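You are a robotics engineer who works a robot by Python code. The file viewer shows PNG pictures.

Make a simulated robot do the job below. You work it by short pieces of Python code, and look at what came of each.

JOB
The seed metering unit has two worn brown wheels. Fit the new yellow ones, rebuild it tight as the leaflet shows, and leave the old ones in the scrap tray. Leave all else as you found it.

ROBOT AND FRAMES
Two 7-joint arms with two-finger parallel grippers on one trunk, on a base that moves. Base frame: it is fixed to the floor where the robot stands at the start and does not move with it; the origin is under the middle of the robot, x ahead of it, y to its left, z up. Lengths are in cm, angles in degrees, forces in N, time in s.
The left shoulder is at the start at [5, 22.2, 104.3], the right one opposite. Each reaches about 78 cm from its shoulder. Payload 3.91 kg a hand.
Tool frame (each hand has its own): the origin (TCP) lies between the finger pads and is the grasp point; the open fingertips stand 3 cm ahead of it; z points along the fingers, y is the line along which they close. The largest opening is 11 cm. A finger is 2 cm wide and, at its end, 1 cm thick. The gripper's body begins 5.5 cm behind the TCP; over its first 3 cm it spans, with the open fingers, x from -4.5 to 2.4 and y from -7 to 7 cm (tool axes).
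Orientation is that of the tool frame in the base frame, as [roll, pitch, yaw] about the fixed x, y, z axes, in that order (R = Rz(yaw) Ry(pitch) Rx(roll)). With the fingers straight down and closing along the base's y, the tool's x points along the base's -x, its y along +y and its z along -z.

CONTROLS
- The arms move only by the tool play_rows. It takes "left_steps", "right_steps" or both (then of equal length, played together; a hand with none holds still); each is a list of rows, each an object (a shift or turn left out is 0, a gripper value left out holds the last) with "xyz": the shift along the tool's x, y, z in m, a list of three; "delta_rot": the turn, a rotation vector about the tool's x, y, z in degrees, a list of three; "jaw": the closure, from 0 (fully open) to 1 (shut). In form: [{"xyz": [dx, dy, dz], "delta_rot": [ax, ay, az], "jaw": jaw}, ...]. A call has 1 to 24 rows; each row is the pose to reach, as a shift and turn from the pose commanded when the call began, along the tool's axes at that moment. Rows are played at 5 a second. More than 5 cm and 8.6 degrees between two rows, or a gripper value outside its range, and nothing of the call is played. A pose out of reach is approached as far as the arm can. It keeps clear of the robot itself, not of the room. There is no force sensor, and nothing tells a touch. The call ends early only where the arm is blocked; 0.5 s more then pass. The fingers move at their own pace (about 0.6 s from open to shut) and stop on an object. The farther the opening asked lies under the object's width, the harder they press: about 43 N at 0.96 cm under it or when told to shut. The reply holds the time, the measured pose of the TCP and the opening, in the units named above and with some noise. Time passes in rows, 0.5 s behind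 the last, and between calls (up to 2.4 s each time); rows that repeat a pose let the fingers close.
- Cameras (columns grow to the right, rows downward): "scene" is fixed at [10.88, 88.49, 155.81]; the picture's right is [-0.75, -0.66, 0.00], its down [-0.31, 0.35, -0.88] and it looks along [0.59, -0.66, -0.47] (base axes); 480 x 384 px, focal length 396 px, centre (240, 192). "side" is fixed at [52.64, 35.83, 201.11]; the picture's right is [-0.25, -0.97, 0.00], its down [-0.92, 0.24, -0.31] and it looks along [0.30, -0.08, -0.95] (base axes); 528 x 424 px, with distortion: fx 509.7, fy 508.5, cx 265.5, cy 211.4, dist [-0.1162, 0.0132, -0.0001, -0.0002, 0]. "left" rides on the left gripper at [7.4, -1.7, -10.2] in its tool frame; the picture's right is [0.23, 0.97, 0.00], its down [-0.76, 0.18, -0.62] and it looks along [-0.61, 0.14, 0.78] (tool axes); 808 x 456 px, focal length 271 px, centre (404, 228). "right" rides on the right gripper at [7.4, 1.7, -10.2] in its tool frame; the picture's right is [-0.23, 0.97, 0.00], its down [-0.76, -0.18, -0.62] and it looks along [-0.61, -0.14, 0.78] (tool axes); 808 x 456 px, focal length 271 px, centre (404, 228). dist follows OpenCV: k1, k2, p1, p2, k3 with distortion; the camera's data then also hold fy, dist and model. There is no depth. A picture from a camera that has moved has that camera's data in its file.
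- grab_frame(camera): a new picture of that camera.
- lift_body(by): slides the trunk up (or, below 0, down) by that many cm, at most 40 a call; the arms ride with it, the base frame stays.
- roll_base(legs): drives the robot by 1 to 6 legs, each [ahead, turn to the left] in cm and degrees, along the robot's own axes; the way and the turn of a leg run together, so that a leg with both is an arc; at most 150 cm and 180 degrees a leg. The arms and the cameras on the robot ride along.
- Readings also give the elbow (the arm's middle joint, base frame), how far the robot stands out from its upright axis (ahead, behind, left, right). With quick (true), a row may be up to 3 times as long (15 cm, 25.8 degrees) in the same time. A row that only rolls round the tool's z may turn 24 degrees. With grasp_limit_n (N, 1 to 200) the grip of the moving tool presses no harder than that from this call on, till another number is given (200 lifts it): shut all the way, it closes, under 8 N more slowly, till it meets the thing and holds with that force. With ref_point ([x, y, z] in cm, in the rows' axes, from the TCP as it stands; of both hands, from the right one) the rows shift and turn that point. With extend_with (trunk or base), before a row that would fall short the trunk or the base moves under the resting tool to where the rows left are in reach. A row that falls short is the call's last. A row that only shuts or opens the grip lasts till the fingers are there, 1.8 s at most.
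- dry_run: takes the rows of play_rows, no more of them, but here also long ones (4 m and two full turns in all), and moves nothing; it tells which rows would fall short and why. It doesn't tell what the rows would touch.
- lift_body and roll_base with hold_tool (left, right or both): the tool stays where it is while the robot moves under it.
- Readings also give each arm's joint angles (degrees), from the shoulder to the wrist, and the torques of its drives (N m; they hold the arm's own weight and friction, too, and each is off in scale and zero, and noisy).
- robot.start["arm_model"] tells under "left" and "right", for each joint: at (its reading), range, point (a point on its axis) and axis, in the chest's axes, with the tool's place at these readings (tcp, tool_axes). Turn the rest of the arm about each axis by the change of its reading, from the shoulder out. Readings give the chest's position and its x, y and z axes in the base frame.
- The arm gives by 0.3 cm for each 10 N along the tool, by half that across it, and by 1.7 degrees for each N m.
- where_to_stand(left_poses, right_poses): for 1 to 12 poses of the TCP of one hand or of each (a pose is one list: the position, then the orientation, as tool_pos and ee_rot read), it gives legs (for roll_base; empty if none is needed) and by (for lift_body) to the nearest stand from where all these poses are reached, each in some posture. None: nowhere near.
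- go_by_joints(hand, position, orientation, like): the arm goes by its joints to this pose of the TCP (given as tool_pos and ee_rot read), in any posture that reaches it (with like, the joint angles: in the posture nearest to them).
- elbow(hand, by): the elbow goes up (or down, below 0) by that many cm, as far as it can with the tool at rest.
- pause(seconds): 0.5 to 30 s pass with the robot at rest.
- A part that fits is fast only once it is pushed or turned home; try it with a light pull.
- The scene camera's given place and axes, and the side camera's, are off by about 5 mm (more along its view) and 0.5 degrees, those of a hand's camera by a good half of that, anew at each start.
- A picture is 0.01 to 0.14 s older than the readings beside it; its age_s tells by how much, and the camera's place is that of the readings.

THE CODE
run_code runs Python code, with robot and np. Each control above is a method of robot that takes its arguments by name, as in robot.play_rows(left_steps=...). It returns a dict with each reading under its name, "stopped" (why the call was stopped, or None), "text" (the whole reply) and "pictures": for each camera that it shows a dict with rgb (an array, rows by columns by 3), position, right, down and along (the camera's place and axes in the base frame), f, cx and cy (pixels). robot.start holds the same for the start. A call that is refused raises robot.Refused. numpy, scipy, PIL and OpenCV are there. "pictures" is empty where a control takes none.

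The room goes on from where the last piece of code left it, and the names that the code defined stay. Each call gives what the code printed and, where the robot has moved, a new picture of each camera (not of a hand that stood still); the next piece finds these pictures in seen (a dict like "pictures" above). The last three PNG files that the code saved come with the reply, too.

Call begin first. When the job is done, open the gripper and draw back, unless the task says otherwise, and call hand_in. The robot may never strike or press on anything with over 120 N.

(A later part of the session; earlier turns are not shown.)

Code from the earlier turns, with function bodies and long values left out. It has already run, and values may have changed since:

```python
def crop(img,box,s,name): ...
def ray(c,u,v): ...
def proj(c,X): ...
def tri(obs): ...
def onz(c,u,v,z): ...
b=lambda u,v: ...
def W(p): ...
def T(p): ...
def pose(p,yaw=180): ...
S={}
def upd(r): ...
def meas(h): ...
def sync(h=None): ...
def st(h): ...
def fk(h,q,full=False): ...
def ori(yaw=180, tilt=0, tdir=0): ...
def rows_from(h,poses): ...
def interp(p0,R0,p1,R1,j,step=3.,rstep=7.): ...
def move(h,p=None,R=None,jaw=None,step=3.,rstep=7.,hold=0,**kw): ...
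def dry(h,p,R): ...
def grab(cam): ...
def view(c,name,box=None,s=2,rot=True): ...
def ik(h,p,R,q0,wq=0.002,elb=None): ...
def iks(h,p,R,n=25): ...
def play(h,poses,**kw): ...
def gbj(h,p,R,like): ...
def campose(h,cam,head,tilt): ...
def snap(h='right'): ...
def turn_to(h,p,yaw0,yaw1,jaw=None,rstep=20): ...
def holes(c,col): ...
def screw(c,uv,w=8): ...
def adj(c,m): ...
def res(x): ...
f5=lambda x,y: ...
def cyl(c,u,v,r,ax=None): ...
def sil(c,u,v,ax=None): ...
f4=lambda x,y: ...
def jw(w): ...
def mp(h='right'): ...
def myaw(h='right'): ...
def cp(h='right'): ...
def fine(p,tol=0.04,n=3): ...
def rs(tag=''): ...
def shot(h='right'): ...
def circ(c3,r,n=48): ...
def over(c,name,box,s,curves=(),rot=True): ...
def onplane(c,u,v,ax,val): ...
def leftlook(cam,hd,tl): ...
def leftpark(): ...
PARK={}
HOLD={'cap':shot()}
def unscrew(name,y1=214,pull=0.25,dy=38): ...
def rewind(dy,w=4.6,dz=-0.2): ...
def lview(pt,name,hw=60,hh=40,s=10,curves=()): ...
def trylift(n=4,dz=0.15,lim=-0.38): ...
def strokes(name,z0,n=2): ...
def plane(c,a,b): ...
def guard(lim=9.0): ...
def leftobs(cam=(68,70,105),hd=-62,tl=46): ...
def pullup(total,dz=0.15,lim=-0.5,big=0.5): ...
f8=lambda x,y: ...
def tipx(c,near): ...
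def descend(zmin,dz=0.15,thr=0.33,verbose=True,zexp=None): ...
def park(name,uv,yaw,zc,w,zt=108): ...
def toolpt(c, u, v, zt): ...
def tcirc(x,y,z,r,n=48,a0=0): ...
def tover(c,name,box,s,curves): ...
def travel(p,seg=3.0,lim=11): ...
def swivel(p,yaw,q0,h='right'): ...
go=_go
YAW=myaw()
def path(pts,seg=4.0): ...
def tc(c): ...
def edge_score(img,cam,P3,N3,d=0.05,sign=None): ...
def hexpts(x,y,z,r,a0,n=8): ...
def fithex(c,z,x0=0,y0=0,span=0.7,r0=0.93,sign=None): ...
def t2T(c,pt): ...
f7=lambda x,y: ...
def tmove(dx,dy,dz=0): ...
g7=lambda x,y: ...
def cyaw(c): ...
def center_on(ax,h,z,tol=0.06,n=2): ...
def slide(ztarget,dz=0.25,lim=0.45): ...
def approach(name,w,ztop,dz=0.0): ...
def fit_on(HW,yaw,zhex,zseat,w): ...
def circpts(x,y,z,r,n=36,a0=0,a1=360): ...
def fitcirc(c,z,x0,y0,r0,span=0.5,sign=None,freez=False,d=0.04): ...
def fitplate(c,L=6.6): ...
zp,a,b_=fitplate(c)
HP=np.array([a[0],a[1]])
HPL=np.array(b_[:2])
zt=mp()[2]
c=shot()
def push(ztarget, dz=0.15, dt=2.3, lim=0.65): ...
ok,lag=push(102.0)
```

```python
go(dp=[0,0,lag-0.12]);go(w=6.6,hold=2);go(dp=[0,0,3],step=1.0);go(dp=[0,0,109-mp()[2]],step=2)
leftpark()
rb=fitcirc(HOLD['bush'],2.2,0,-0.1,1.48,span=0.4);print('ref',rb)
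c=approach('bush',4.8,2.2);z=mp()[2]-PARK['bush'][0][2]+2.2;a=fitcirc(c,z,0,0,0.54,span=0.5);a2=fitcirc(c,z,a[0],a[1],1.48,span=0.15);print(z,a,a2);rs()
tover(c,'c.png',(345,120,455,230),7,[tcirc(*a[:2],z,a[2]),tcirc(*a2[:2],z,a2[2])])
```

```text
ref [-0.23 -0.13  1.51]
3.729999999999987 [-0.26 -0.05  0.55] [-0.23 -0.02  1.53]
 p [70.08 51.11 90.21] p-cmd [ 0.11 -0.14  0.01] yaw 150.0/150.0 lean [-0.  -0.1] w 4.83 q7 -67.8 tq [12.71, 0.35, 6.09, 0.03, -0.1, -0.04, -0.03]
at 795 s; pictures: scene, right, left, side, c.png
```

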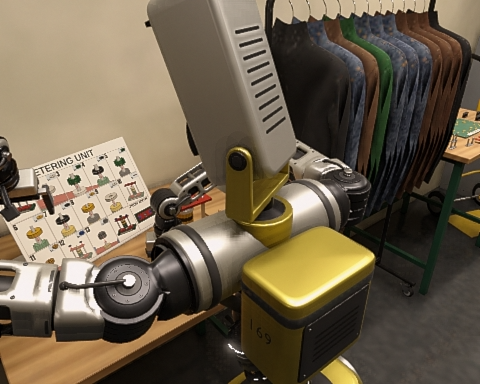

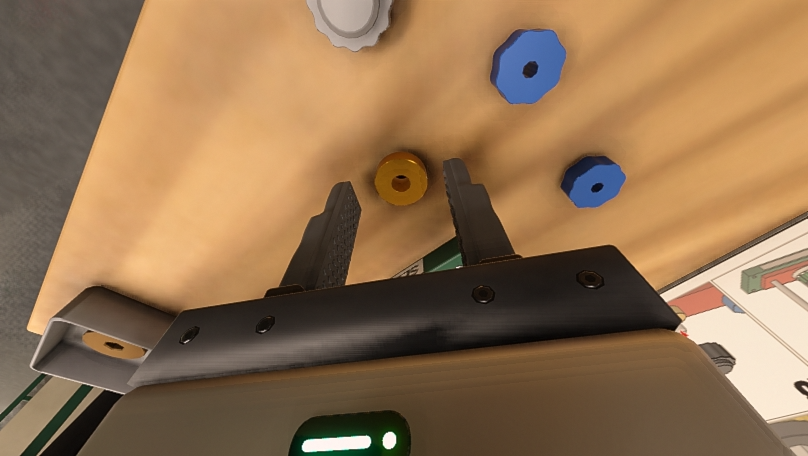

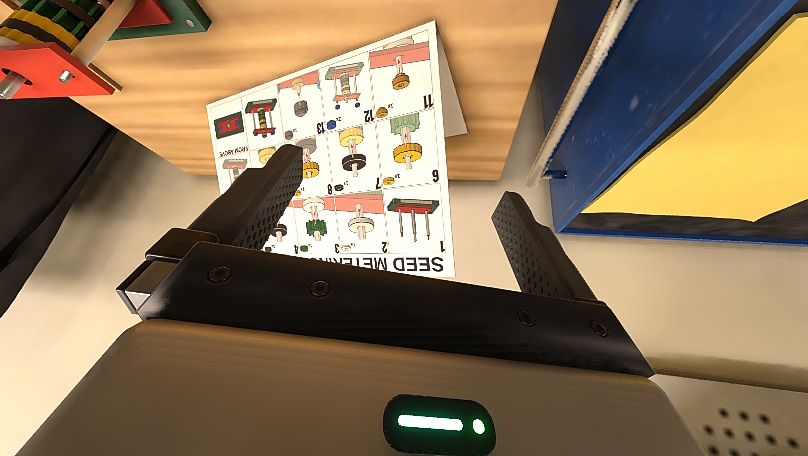

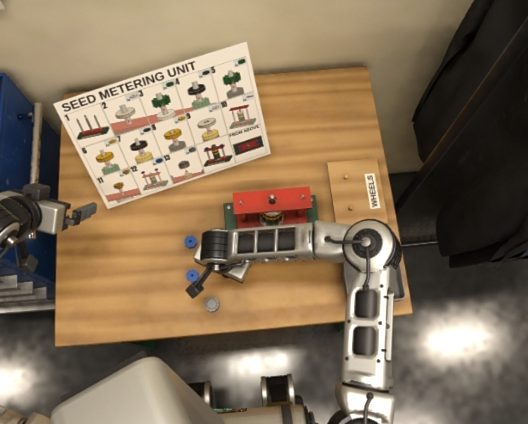

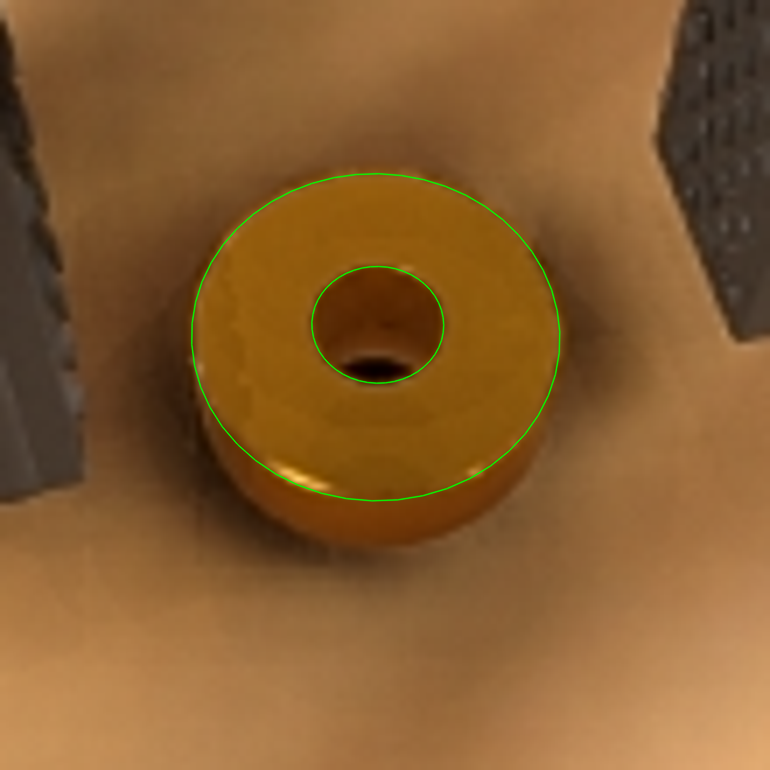

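```python
tmove(-0.12,0.06);go(dp=[0,0,88.85-mp()[2]],step=0.8);rs()
go(w=0,grasp_limit_n=25);rs('grip');go(dp=[0,0,2.5],step=0.8);go([*cp()[:2],109]);go([81.5,39.7,109]);go(yaw=180);leftobs((68,70,104.5),-64,46)
c=shot();a=fitcirc(c,2.2,0,-0.1,0.54,span=0.4);a2=fitcirc(c,2.2,a[0],a[1],1.5,span=0.15);print(a,a2);HB=(a[:2]+a2[:2])/2
go(dp=[0,0,107.2-mp()[2]]);center_on([81.46,39.68],HB,2.2);rs();c=shot();zt=mp()[2]
tover(c,'a.png',(290,70,520,240),6,[tcirc(*HB,2.2,a2[2]),tcirc(*HB,zt-100.1,0.96)]+[tcirc(HB[0]+dx,HB[1]+dy,zt-101.2,0.24) for dx,dy in [(-0.08,6.6),(0.08,-6.6)]])
l=lview([81.5,40,102.5],'b.png',hw=50,hh=35,s=12)
```

```text
p [70.11 51.34 88.97] p-cmd [0.01 0.1  0.13] yaw 150.0/150.0 lean [-0.  -0.1] w 4.83 q7 -68.1 tq [13.02, 0.6, 6.13, 0.09, -0.2, -0.05, -0.05]
grip p [70.1  51.31 88.98] p-cmd [-0.    0.07  0.14] yaw 150.0/150.0 lean [-0.  -0.1] w 2.88 q7 -68.1 tq [12.91, 0.17, 6.04, -0.25, -0.03, 0.02, -0.01]
[ 0.03 -0.05  0.55] [ 0.05 -0.05  1.49]
part centre [ 81.47  39.63 104.97]
 p [ 81.51  39.68 107.17] p-cmd [ 0.01 -0.02  0.01] yaw 179.8/180.0 lean [-0.1 -0.1] w 2.87 q7 -129.9 tq [14.53, -0.24, 6.73, -1.56, -0.1, 0.02, -0.05]
at 807 s; pictures: scene, right, left, side, a.png, b.png
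```

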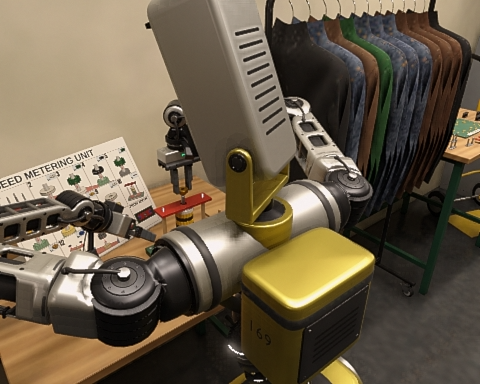

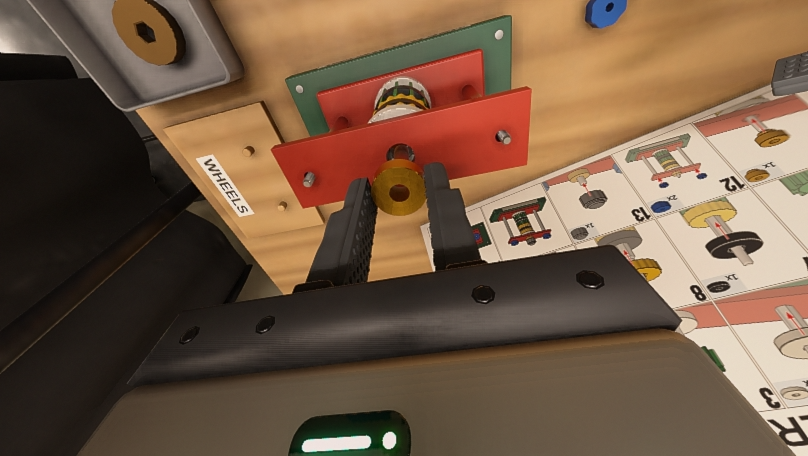

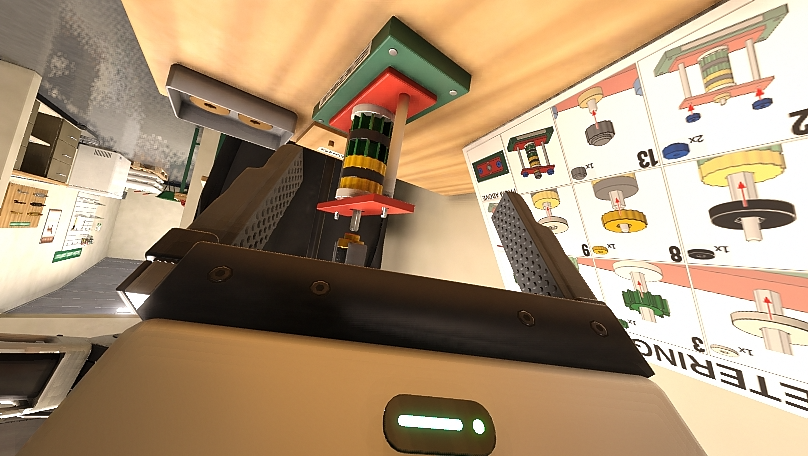

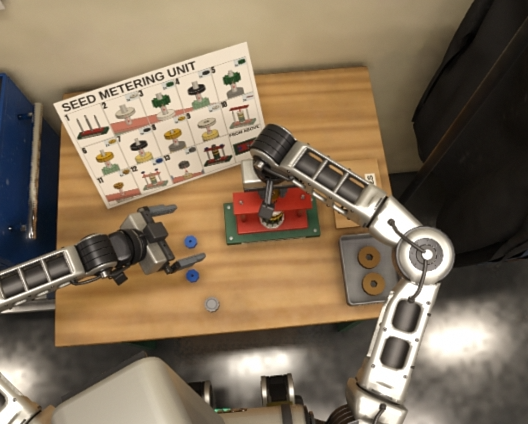

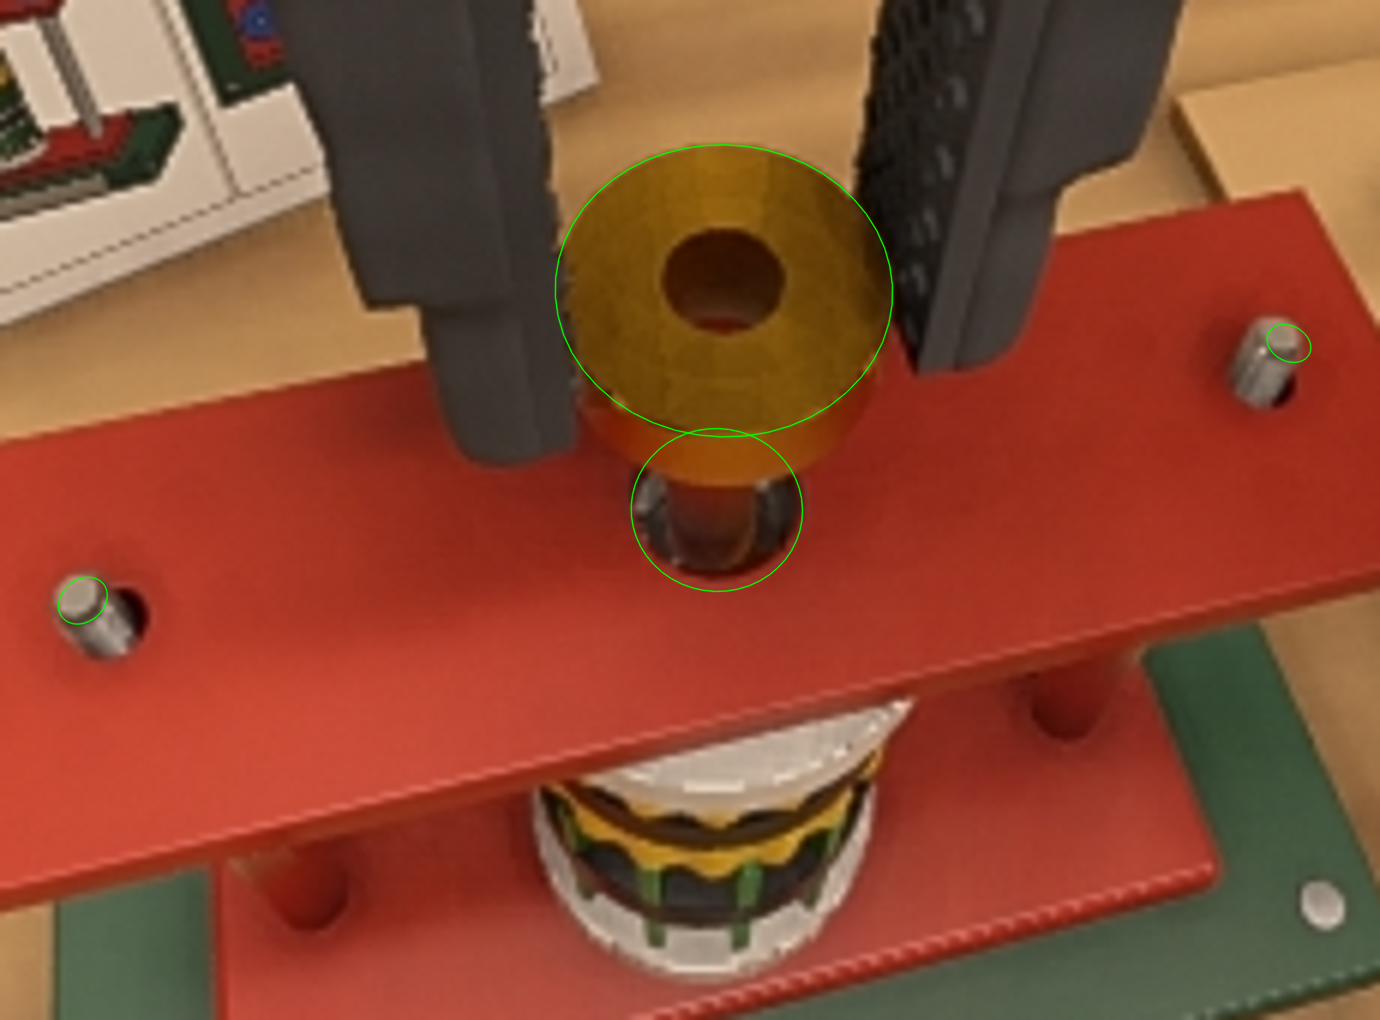

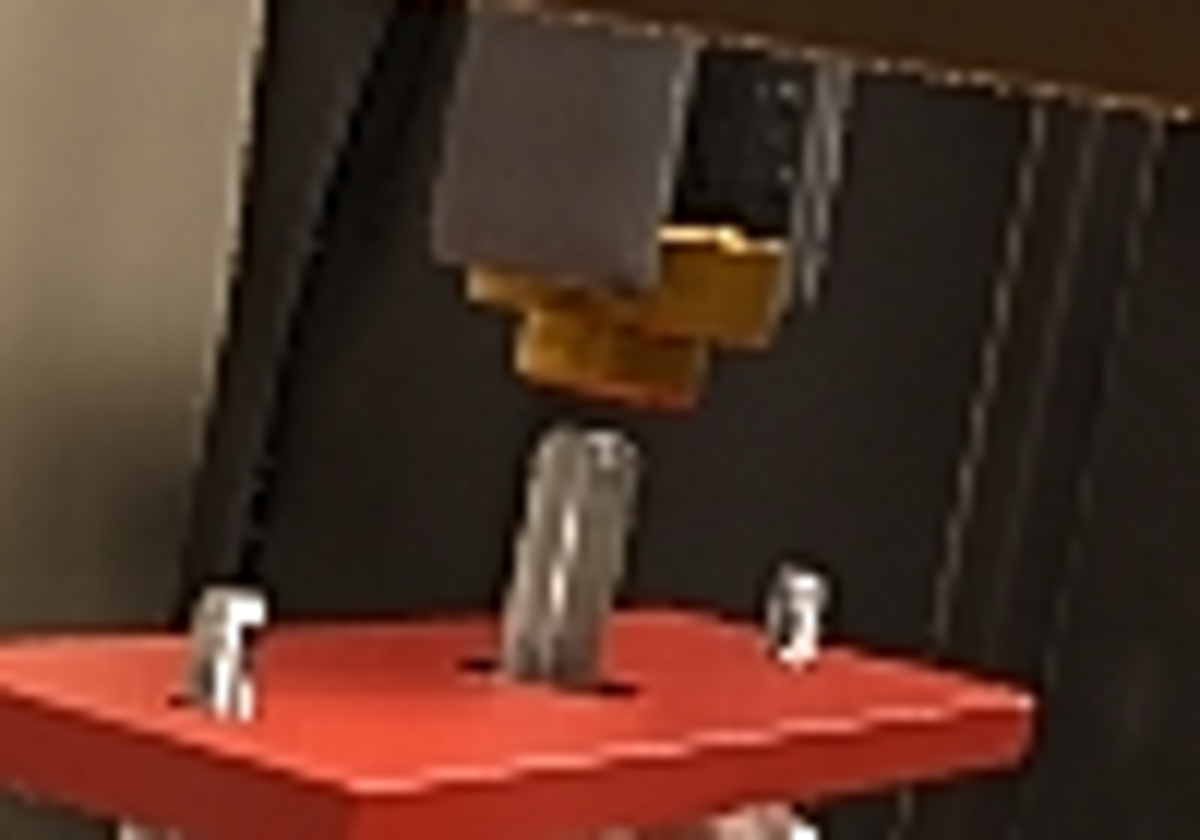

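```python
go(dp=[0.11,0.01,-0.1],hold=1);rs()
ok,lag=push(104.6,dz=0.15);rs();l1=shot('left')
if not ok:
    ok,lag=push(102.7,dz=0.15);rs()
l=lview([81.5,40,101.5],'b.png',hw=50,hh=35,s=12);c=shot();tover(c,'a.png',(290,100,520,260),5,[])
```

```text
p [ 81.51  39.73 106.92] p-cmd [-0.1   0.02 -0.14] yaw 179.8/180.0 lean [-0.1 -0.1] w 2.87 q7 -130.1 tq [15.08, 0.45, 6.59, -0.9, -0.12, 0.01, -0.02]
reached [ 81.47  39.67 104.46] [106.92 106.92 106.83 106.62 106.42 106.42 106.15 105.96 105.82 105.7  105.42 105.26 105.22 105.01 104.93 104.84 104.68 104.46] [15.08 14.52 14.18 14.26 13.15 13.56 14.4  14.73 14.4  14.31 14.27 14.44 14.38 14.13 14.35 14.13 14.4  14.96]
 p [ 81.47  39.67 104.46] p-cmd [-0.14 -0.04 -0.05] yaw 179.8/180.0 lean [-0.1  0. ] w 2.87 q7 -129.6 tq [14.96, 0.83, 6.05, -2.22, -0.82, 0.14, -0.05]
contact [ 81.61  39.61 103.46] lag 0.39 [104.46 104.34 104.12 104.22 104.13 103.77 103.67 103.51 103.46 103.46] [14.96 14.61 14.54 14.47 14.   14.69 14.59 14.73 13.28 11.64]
 p [ 81.61  39.61 103.46] p-cmd [ 0.  -0.1  0.3] yaw 179.7/180.0 lean [-0. -0.] w 2.87 q7 -129.4 tq [11.64, 0.25, 4.41, -1.61, -0.85, -0.11, -0.06]
at 821 s; pictures: scene, right, side, b.png, a.png
```

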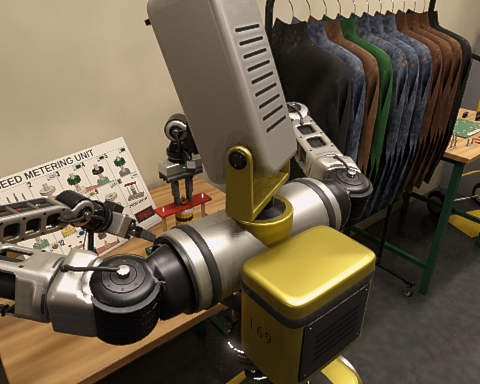

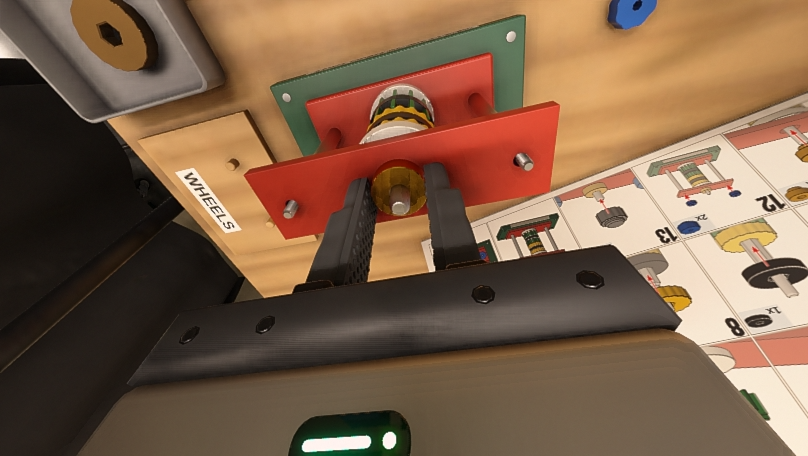

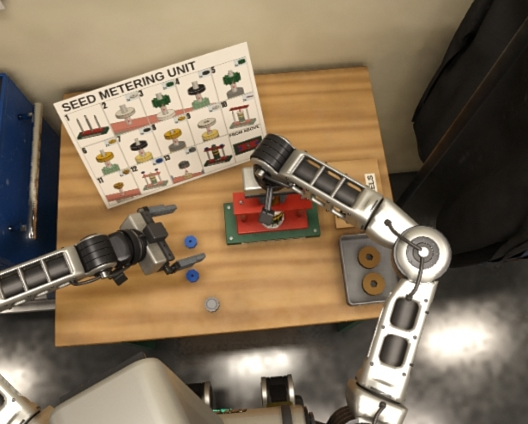

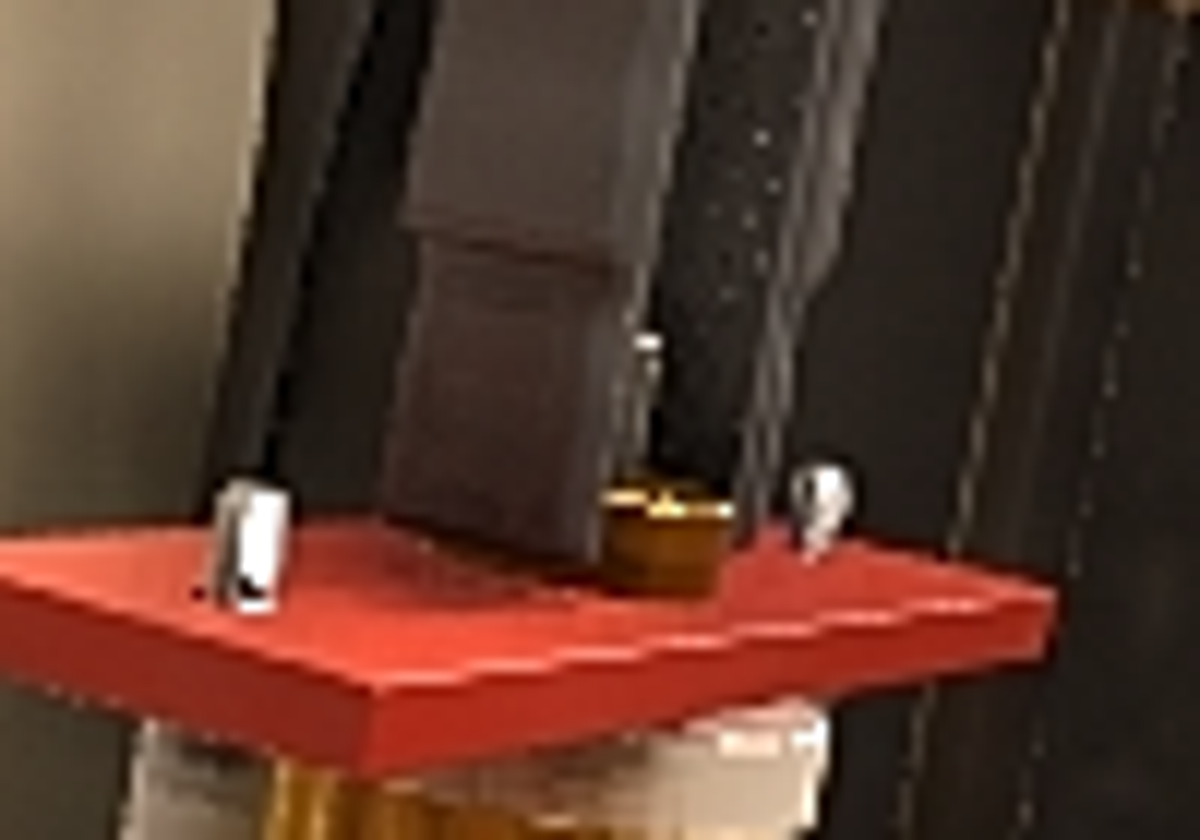

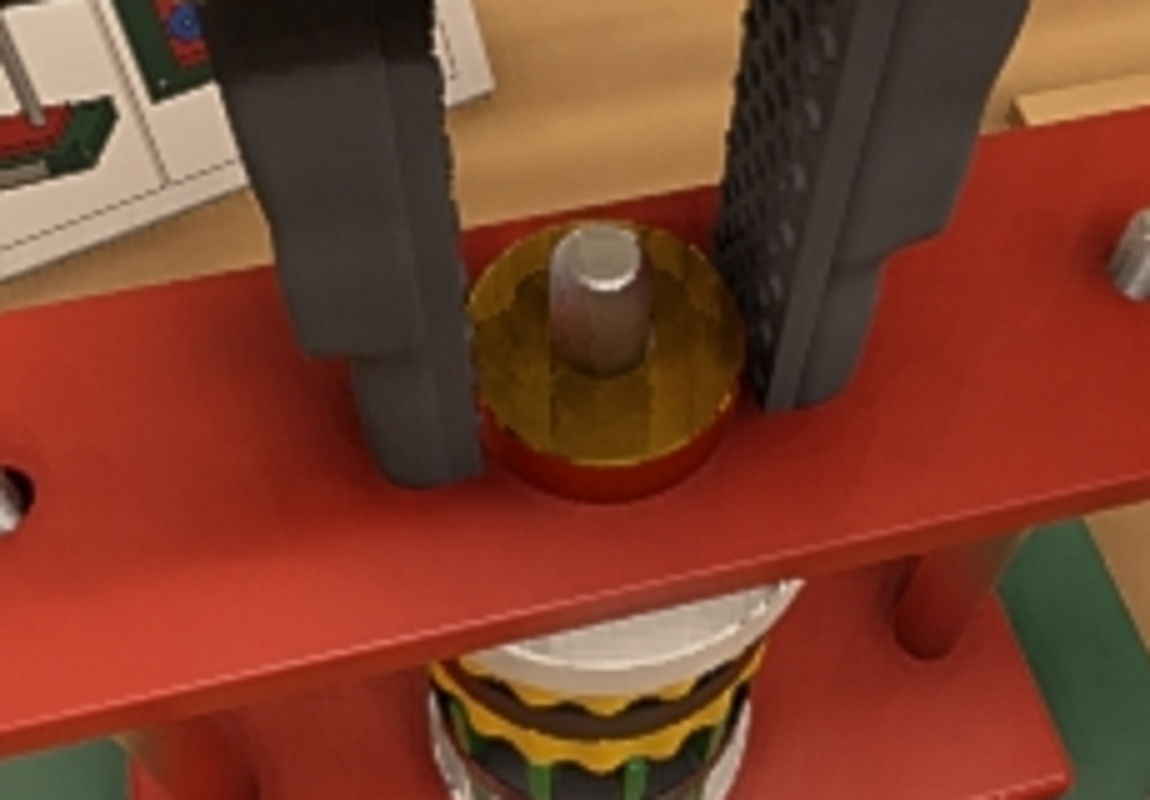

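```python
go(dp=[-0.05,0,-0.2],hold=1);rs();go(dp=[0,0,0.42]);go(w=4.8,hold=2);go(dp=[0,0,3],step=1.0);go(dp=[0,0,109-mp()[2]],step=2)
LB=lview([81.5,40,101.0],'b.png',hw=55,hh=35,s=12)
leftpark()
def fitnut(c,z,x0=0,y0=0,span=0.5):
    return fitcirc(c,z,x0,y0,0.35,span=span,sign=1)
print('ref',fitnut(HOLD['L'],1.85),fitnut(HOLD['R'],1.85))
c=approach('L',4.8,1.85);z=mp()[2]-PARK['L'][0][2]+1.85;a=fitnut(c,z);print(z,a);rs()
tover(c,'c.png',(345,120,455,230),7,[tcirc(*a[:2],z,a[2]),tcirc(*a[:2],z,1.53,8,22.5)])
```

```text
p [ 81.61  39.6  103.46] p-cmd [ 0.05 -0.11  0.5 ] yaw 179.8/180.0 lean [0.  0.1] w 2.87 q7 -129.5 tq [10.36, 1.85, 3.1, -1.58, -1.03, 0.17, -0.07]
ref [-0.1  -0.1   0.33] [-0.11 -0.08  0.32]
3.4000000000000115 [-0.05  0.03  0.32]
 p [70.03 58.92 89.79] p-cmd [ 0.02 -0.1  -0.31] yaw 149.9/150.0 lean [-0.1  0.1] w 4.76 q7 -66.1 tq [13.51, 0.74, 6.71, -0.64, -0.04, 0.01, -0.01]
at 834 s; pictures: scene, right, left, side, b.png, c.png
```

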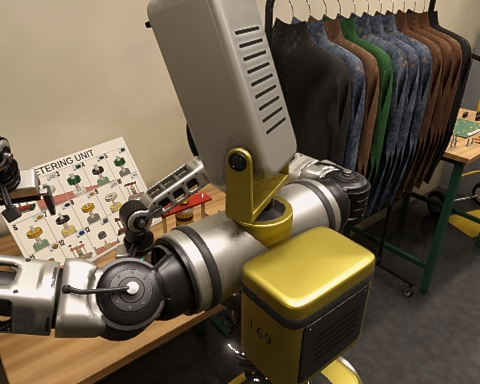

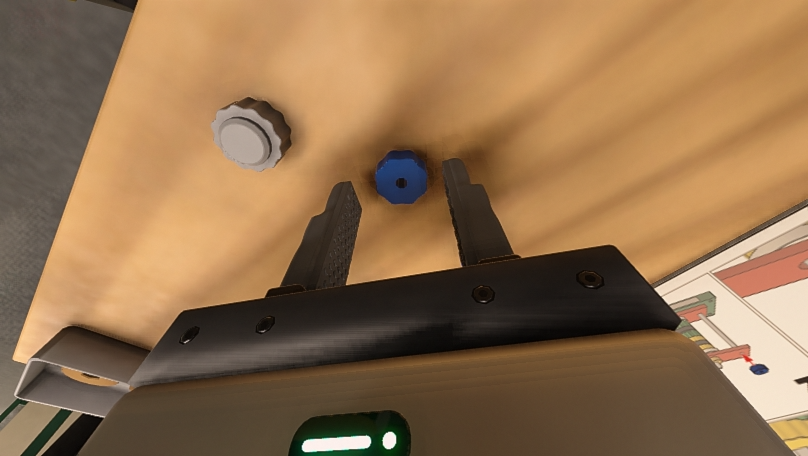

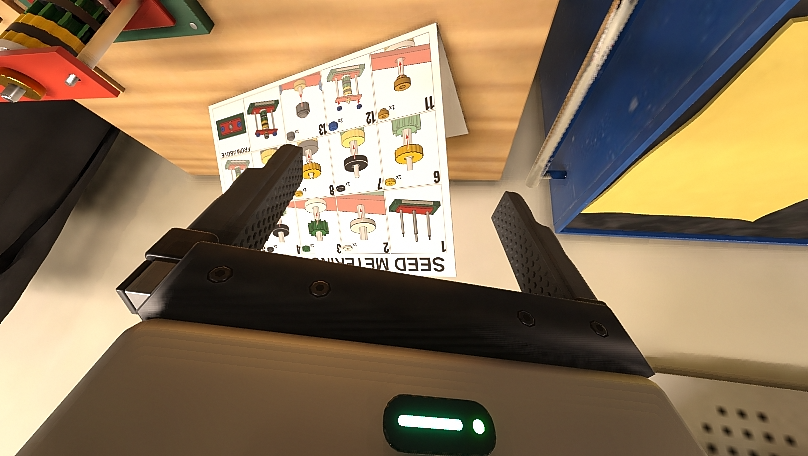

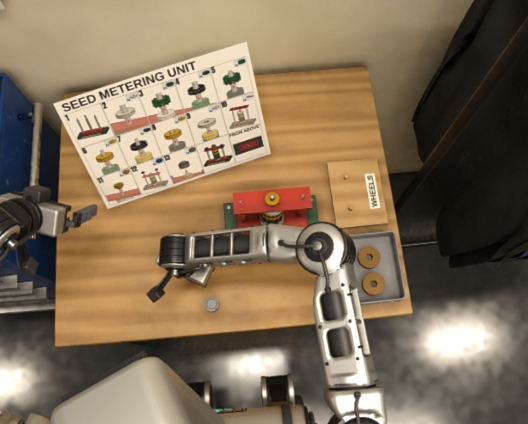

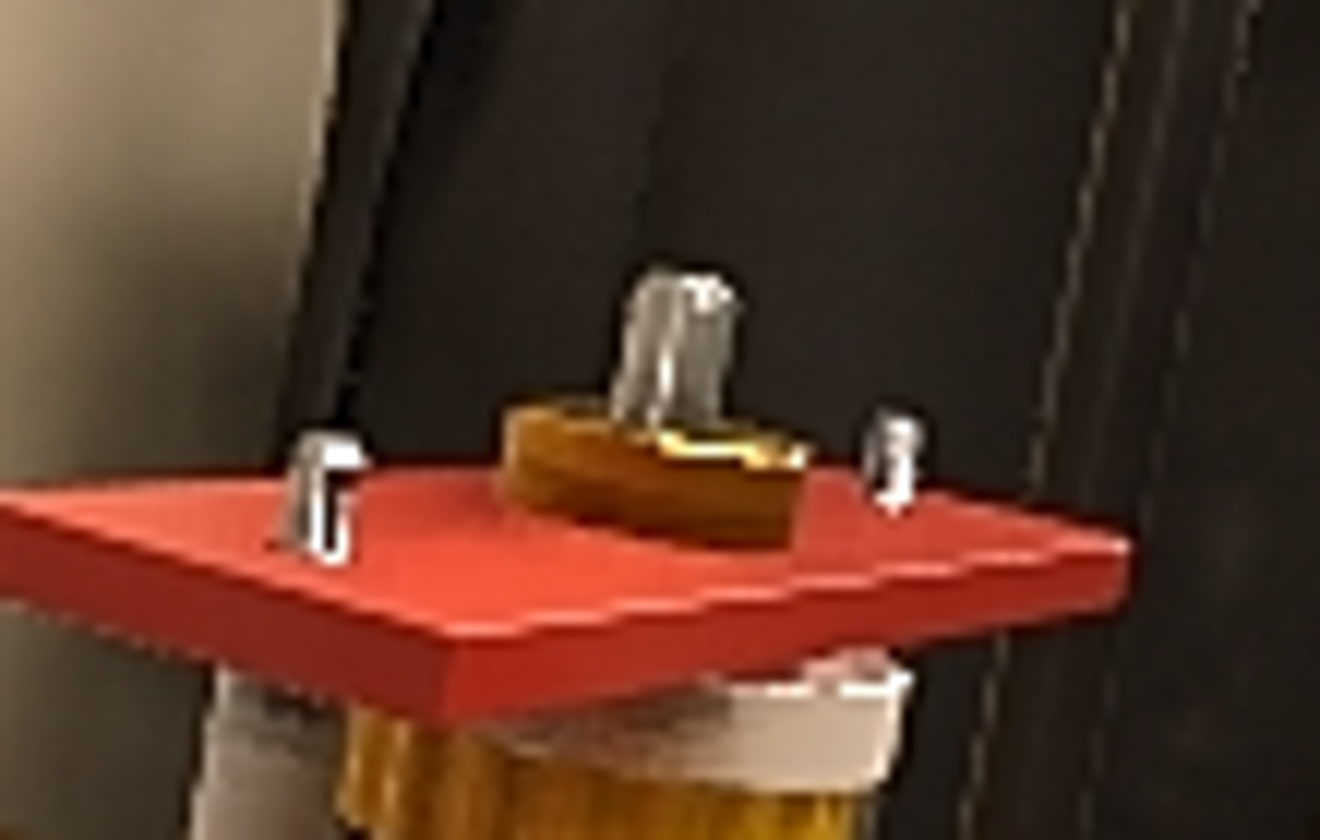

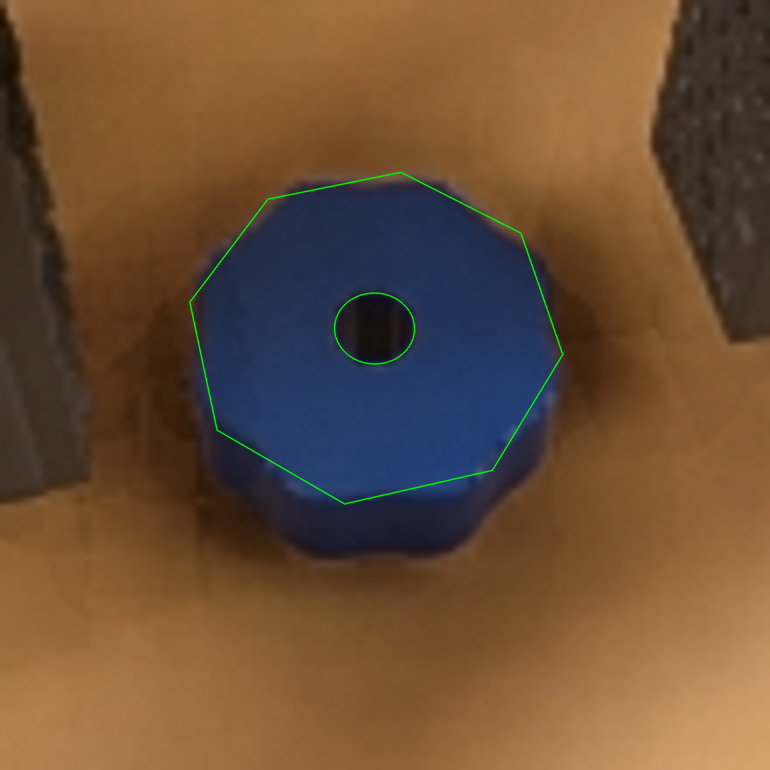

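```python
def pick_small(name,zoff=0.0):
    go(dp=[0,0,PARK[name][0][2]+zoff-mp()[2]],step=0.8);rs()
    go(w=0,grasp_limit_n=25);rs('grip');go(dp=[0,0,2.5],step=0.8);go([*cp()[:2],108.5])
tmove(0.03,0.1);pick_small('L')
BLs=np.array([81.54,46.28]);BRs=np.array([81.38,33.08])
go([*BLs,108.5]);go(yaw=205);leftobs((68,72,104),-60,46)
c=shot();HN=fitnut(c,1.85,span=0.4);print(HN)
go(dp=[0,0,106.3-mp()[2]]);center_on(BLs,HN,1.85);rs();c=shot();zt=mp()[2]
def tT(pts):
    p,R=meas('right');return np.array([R.T@(x-p) for x in pts])
tover(c,'a.png',(240,70,480,240),6,[tcirc(*HN[:2],1.85,HN[2]),tT(circ([*BLs,100.05],0.4)),tT(circ([*BLs,101.2],0.24)),tT(circ([81.46,39.68,102.5],0.35)),tT(circ([81.46,39.68,101.1],1.5))])
l=lview([81.5,45,102],'b.png',hw=50,hh=35,s=12)
```

```text
p [70.03 58.96 88.46] p-cmd [-0.01 -0.16 -0.05] yaw 149.9/150.0 lean [-0.1  0.1] w 4.76 q7 -66.6 tq [13.58, 0.32, 6.57, -0.19, -0.16, 0.09, 0.0]
grip p [70.05 58.96 88.47] p-cmd [ 0.01 -0.16 -0.04] yaw 149.9/150.0 lean [-0.1  0.1] w 2.89 q7 -66.6 tq [13.21, 0.37, 5.94, -0.7, -0.07, 0.08, -0.04]
[ 0.16 -0.06  0.32]
part centre [ 81.52  46.41 104.58]
 p [ 81.64  46.53 106.43] p-cmd [-0.06  0.03 -0.15] yaw 204.9/205.0 lean [-0.  0.] w 2.88 q7 -150.1 tq [14.52, 0.26, 6.43, -1.25, -0.13, 0.11, -0.04]
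at 847 s; pictures: scene, right, left, side, a.png, b.png
```

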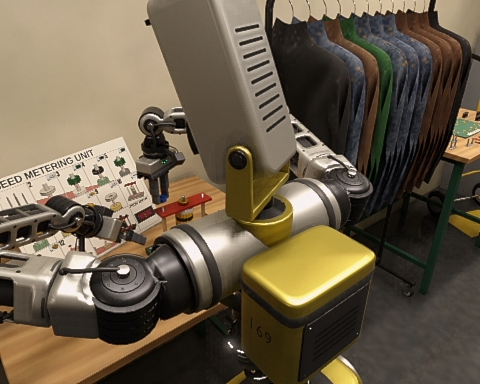

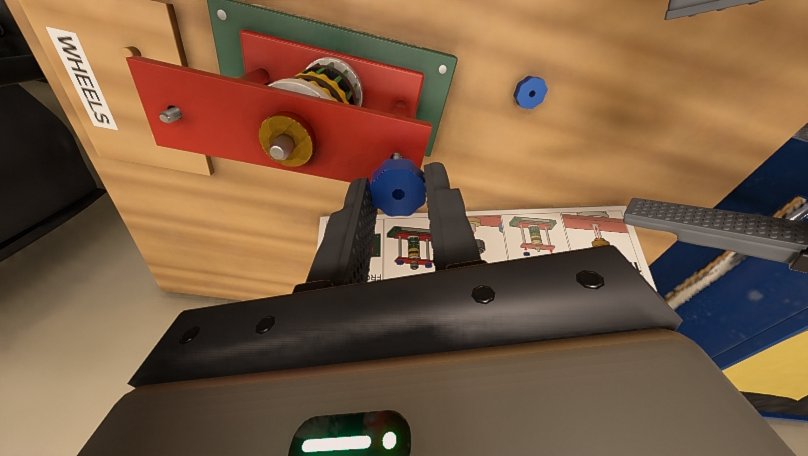

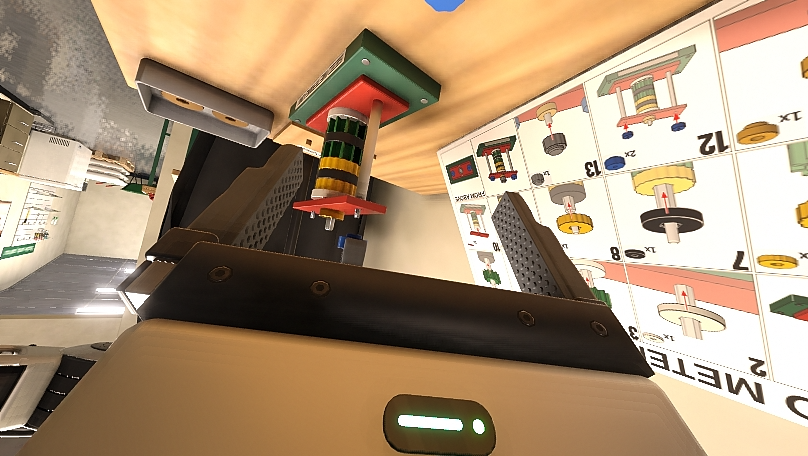

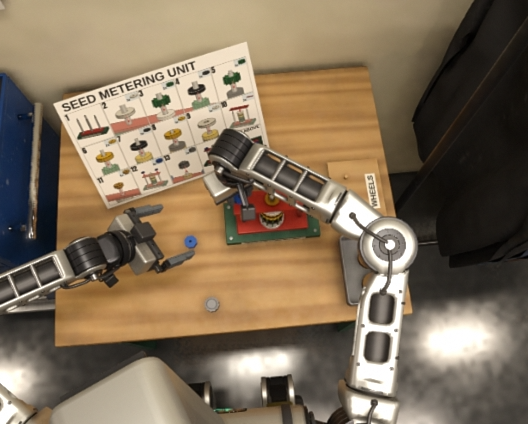

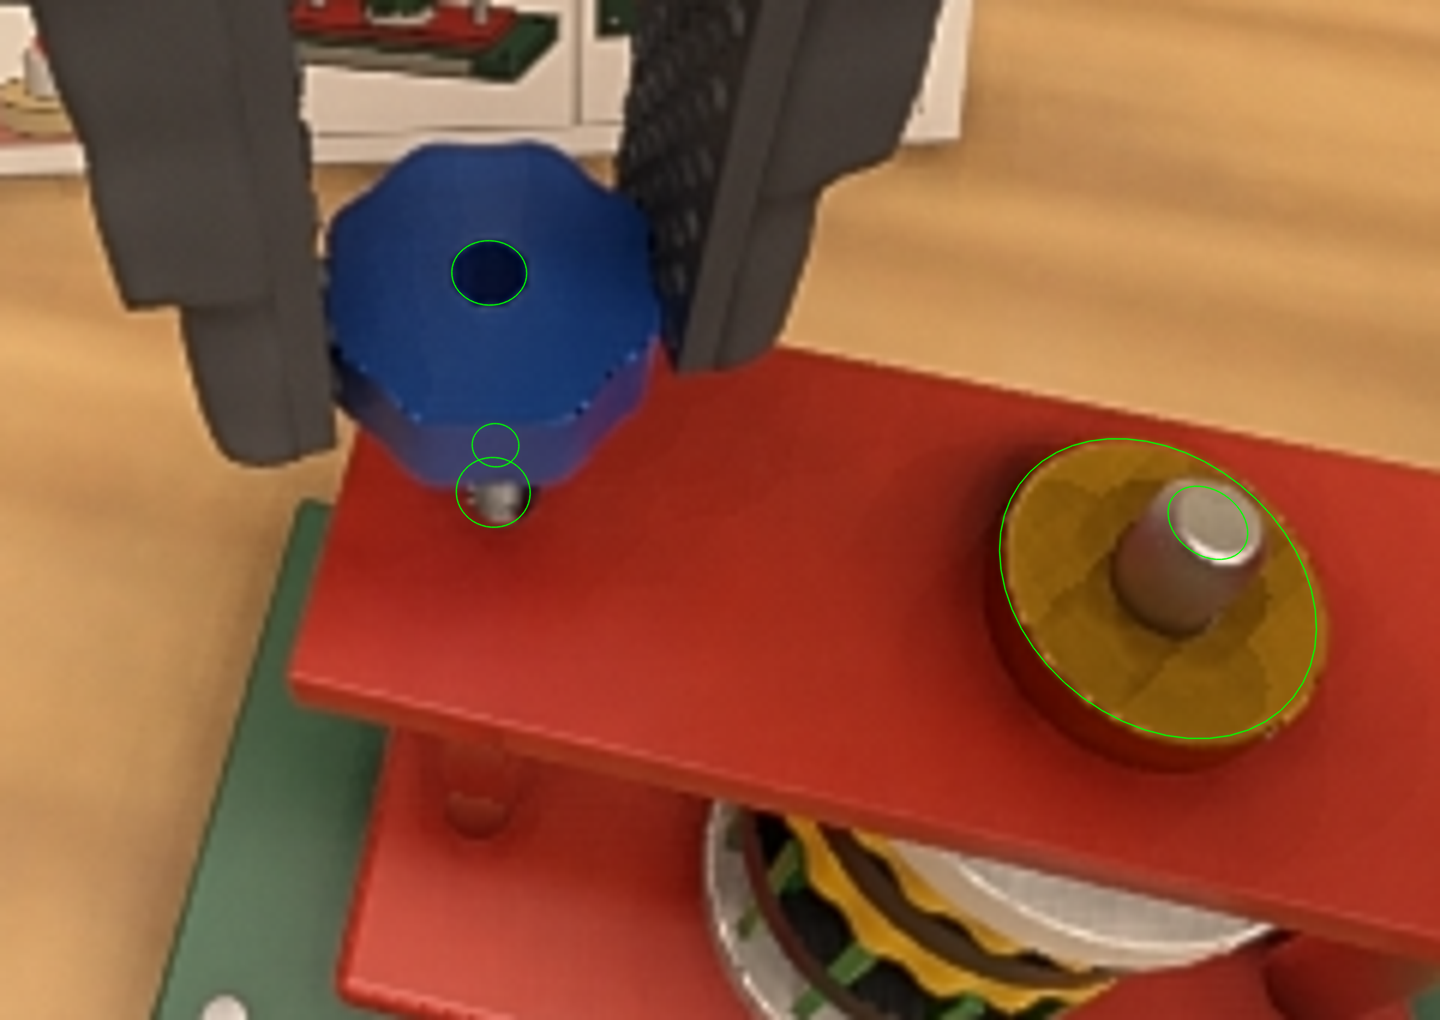

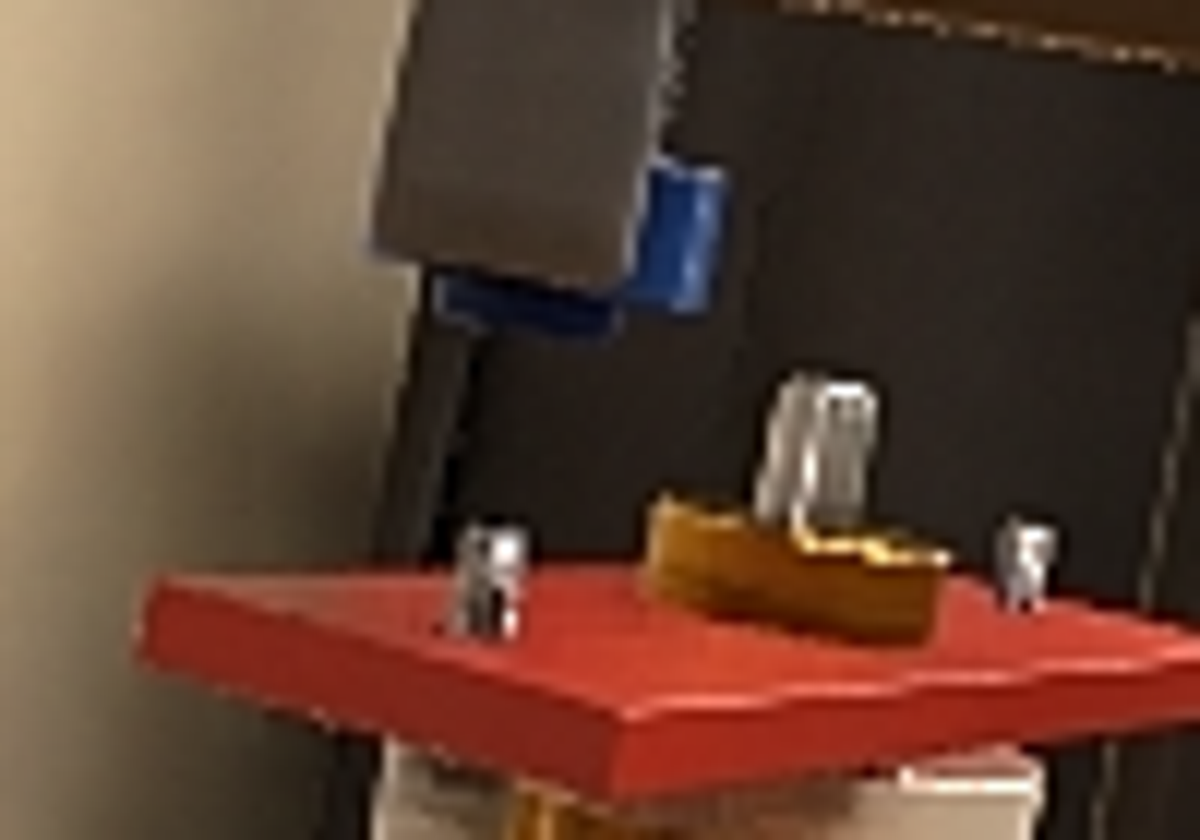

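```python
print(mp(), cp(), myaw(), YAW, HN, BLs, BRs, PARK)
```

```text
[ 81.64  46.53 106.43] [ 81.7   46.5  106.58] 204.89999999999998 205 [ 0.16 -0.06  0.32] [81.54 46.28] [81.38 33.08] {'cap': (array([63.  , 55.17, 88.1 ]), 150), 'L': (array([70.08, 58.98, 88.24]), 150), 'R': (array([78.12, 59.12, 88.39]), 150), 'bush': (array([70.01, 51.19, 88.68]), 150), 'plate': (array([62.5 , 40.05, 88.15]), 89.3), 'white': (array([69.55, 42.  , 88.04]), 180), 'black': (array([69.61, 32.4 , 88.21]), 180)}
at 847 s; pictures: none, as the robot has not moved
```

```python
go(dp=[0,-0.17,-0.6],hold=1);rs()
p,R=meas('right');print(T(p+R@np.array([0.1,-0.06,3.6])))
lview([81.54,46.28,101.8],'l1.png',70,50,8)
c=shot('right')
from PIL import Image
Image.fromarray(c['rgb']).save('r1.png')
```

```text
 p [ 81.8   46.38 105.71] p-cmd [ 0.1   0.05 -0.27] yaw 204.9/205.0 lean [ 0.  -0.1] w 2.88 q7 -150.2 tq [14.82, 0.8, 6.26, -1.1, -0.1, 0.01, -0.01]
[ 81.74  46.28 102.11]
at 848 s; pictures: scene, right, side, l1.png, r1.png
```

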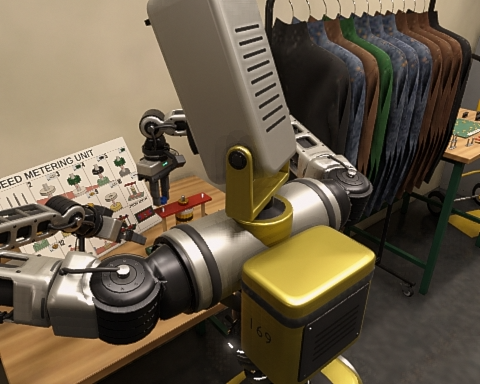

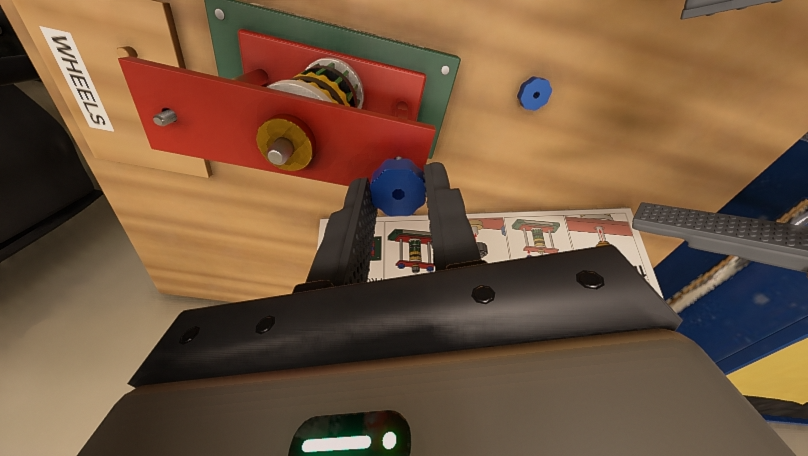

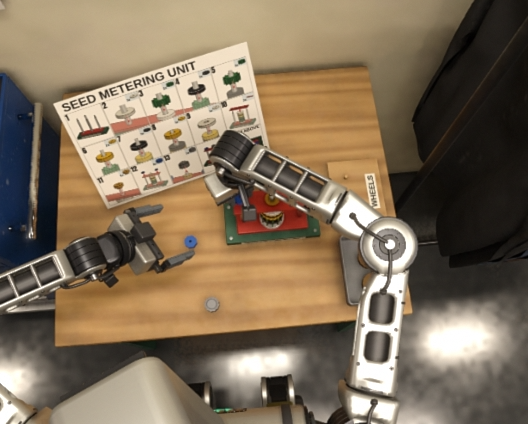

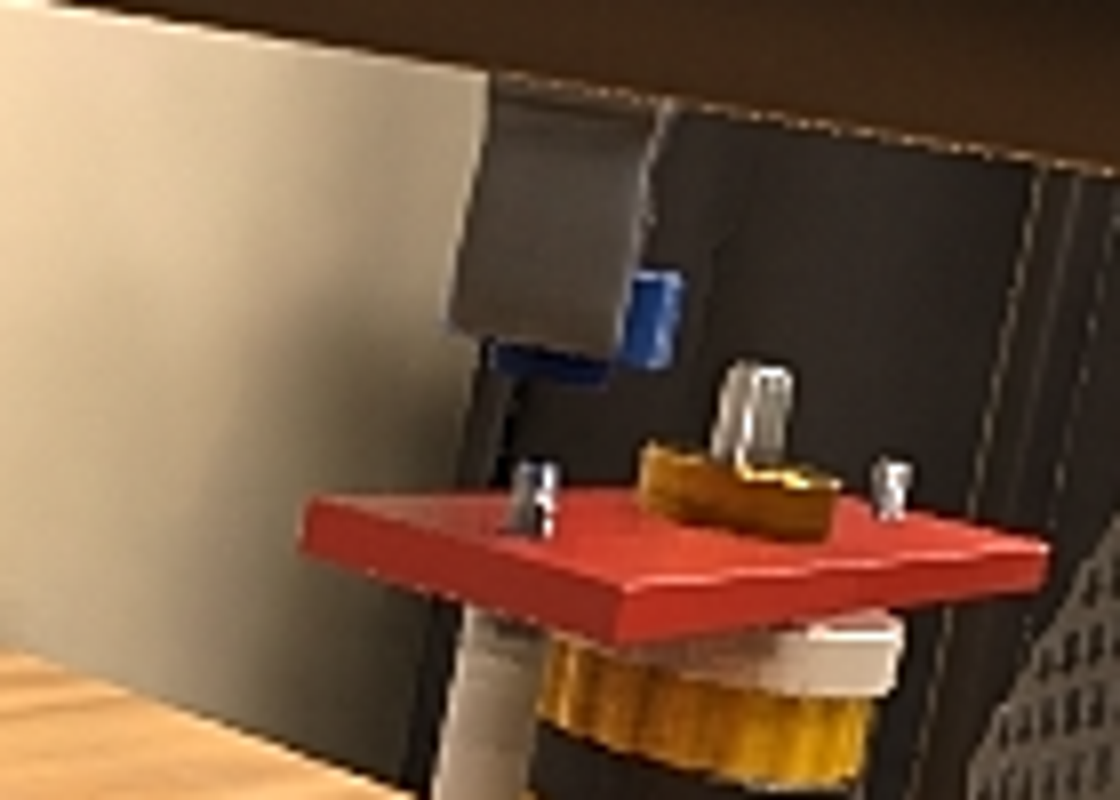

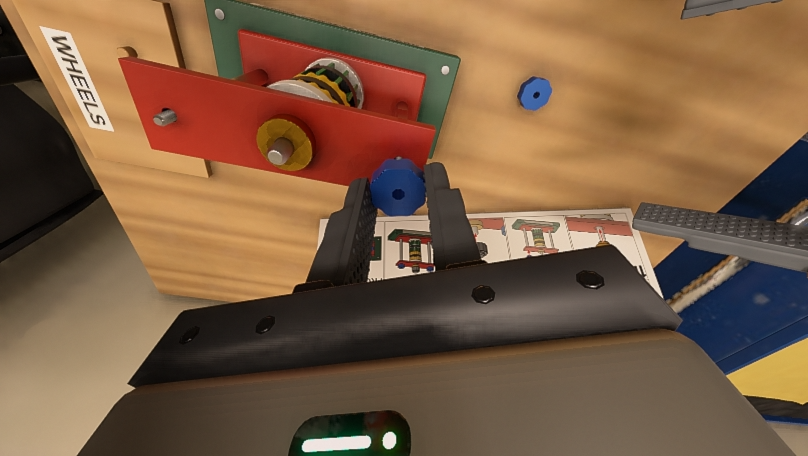

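```python
go(dp=[-0.08,0,-0.65],hold=1);rs()
p,R=meas('right');print(T(p+R@np.array([0.1,-0.06,3.6])))
lview([81.54,46.28,101.8],'l1.png',45,32,12)
c=shot('right')
tover(c,'r1.png',(340,130,460,230),8,[tcirc(0.1,-0.06,2.05,0.35)])
```

```text
p [ 81.72  46.46 105.16] p-cmd [ 0.1   0.13 -0.17] yaw 204.9/205.0 lean [ 0.  -0.1] w 2.88 q7 -149.9 tq [14.5, 0.32, 5.95, -1.49, -0.16, -0.05, -0.08]
[ 81.66  46.36 101.56]
at 849 s; pictures: scene, right, side, l1.png, r1.png
```

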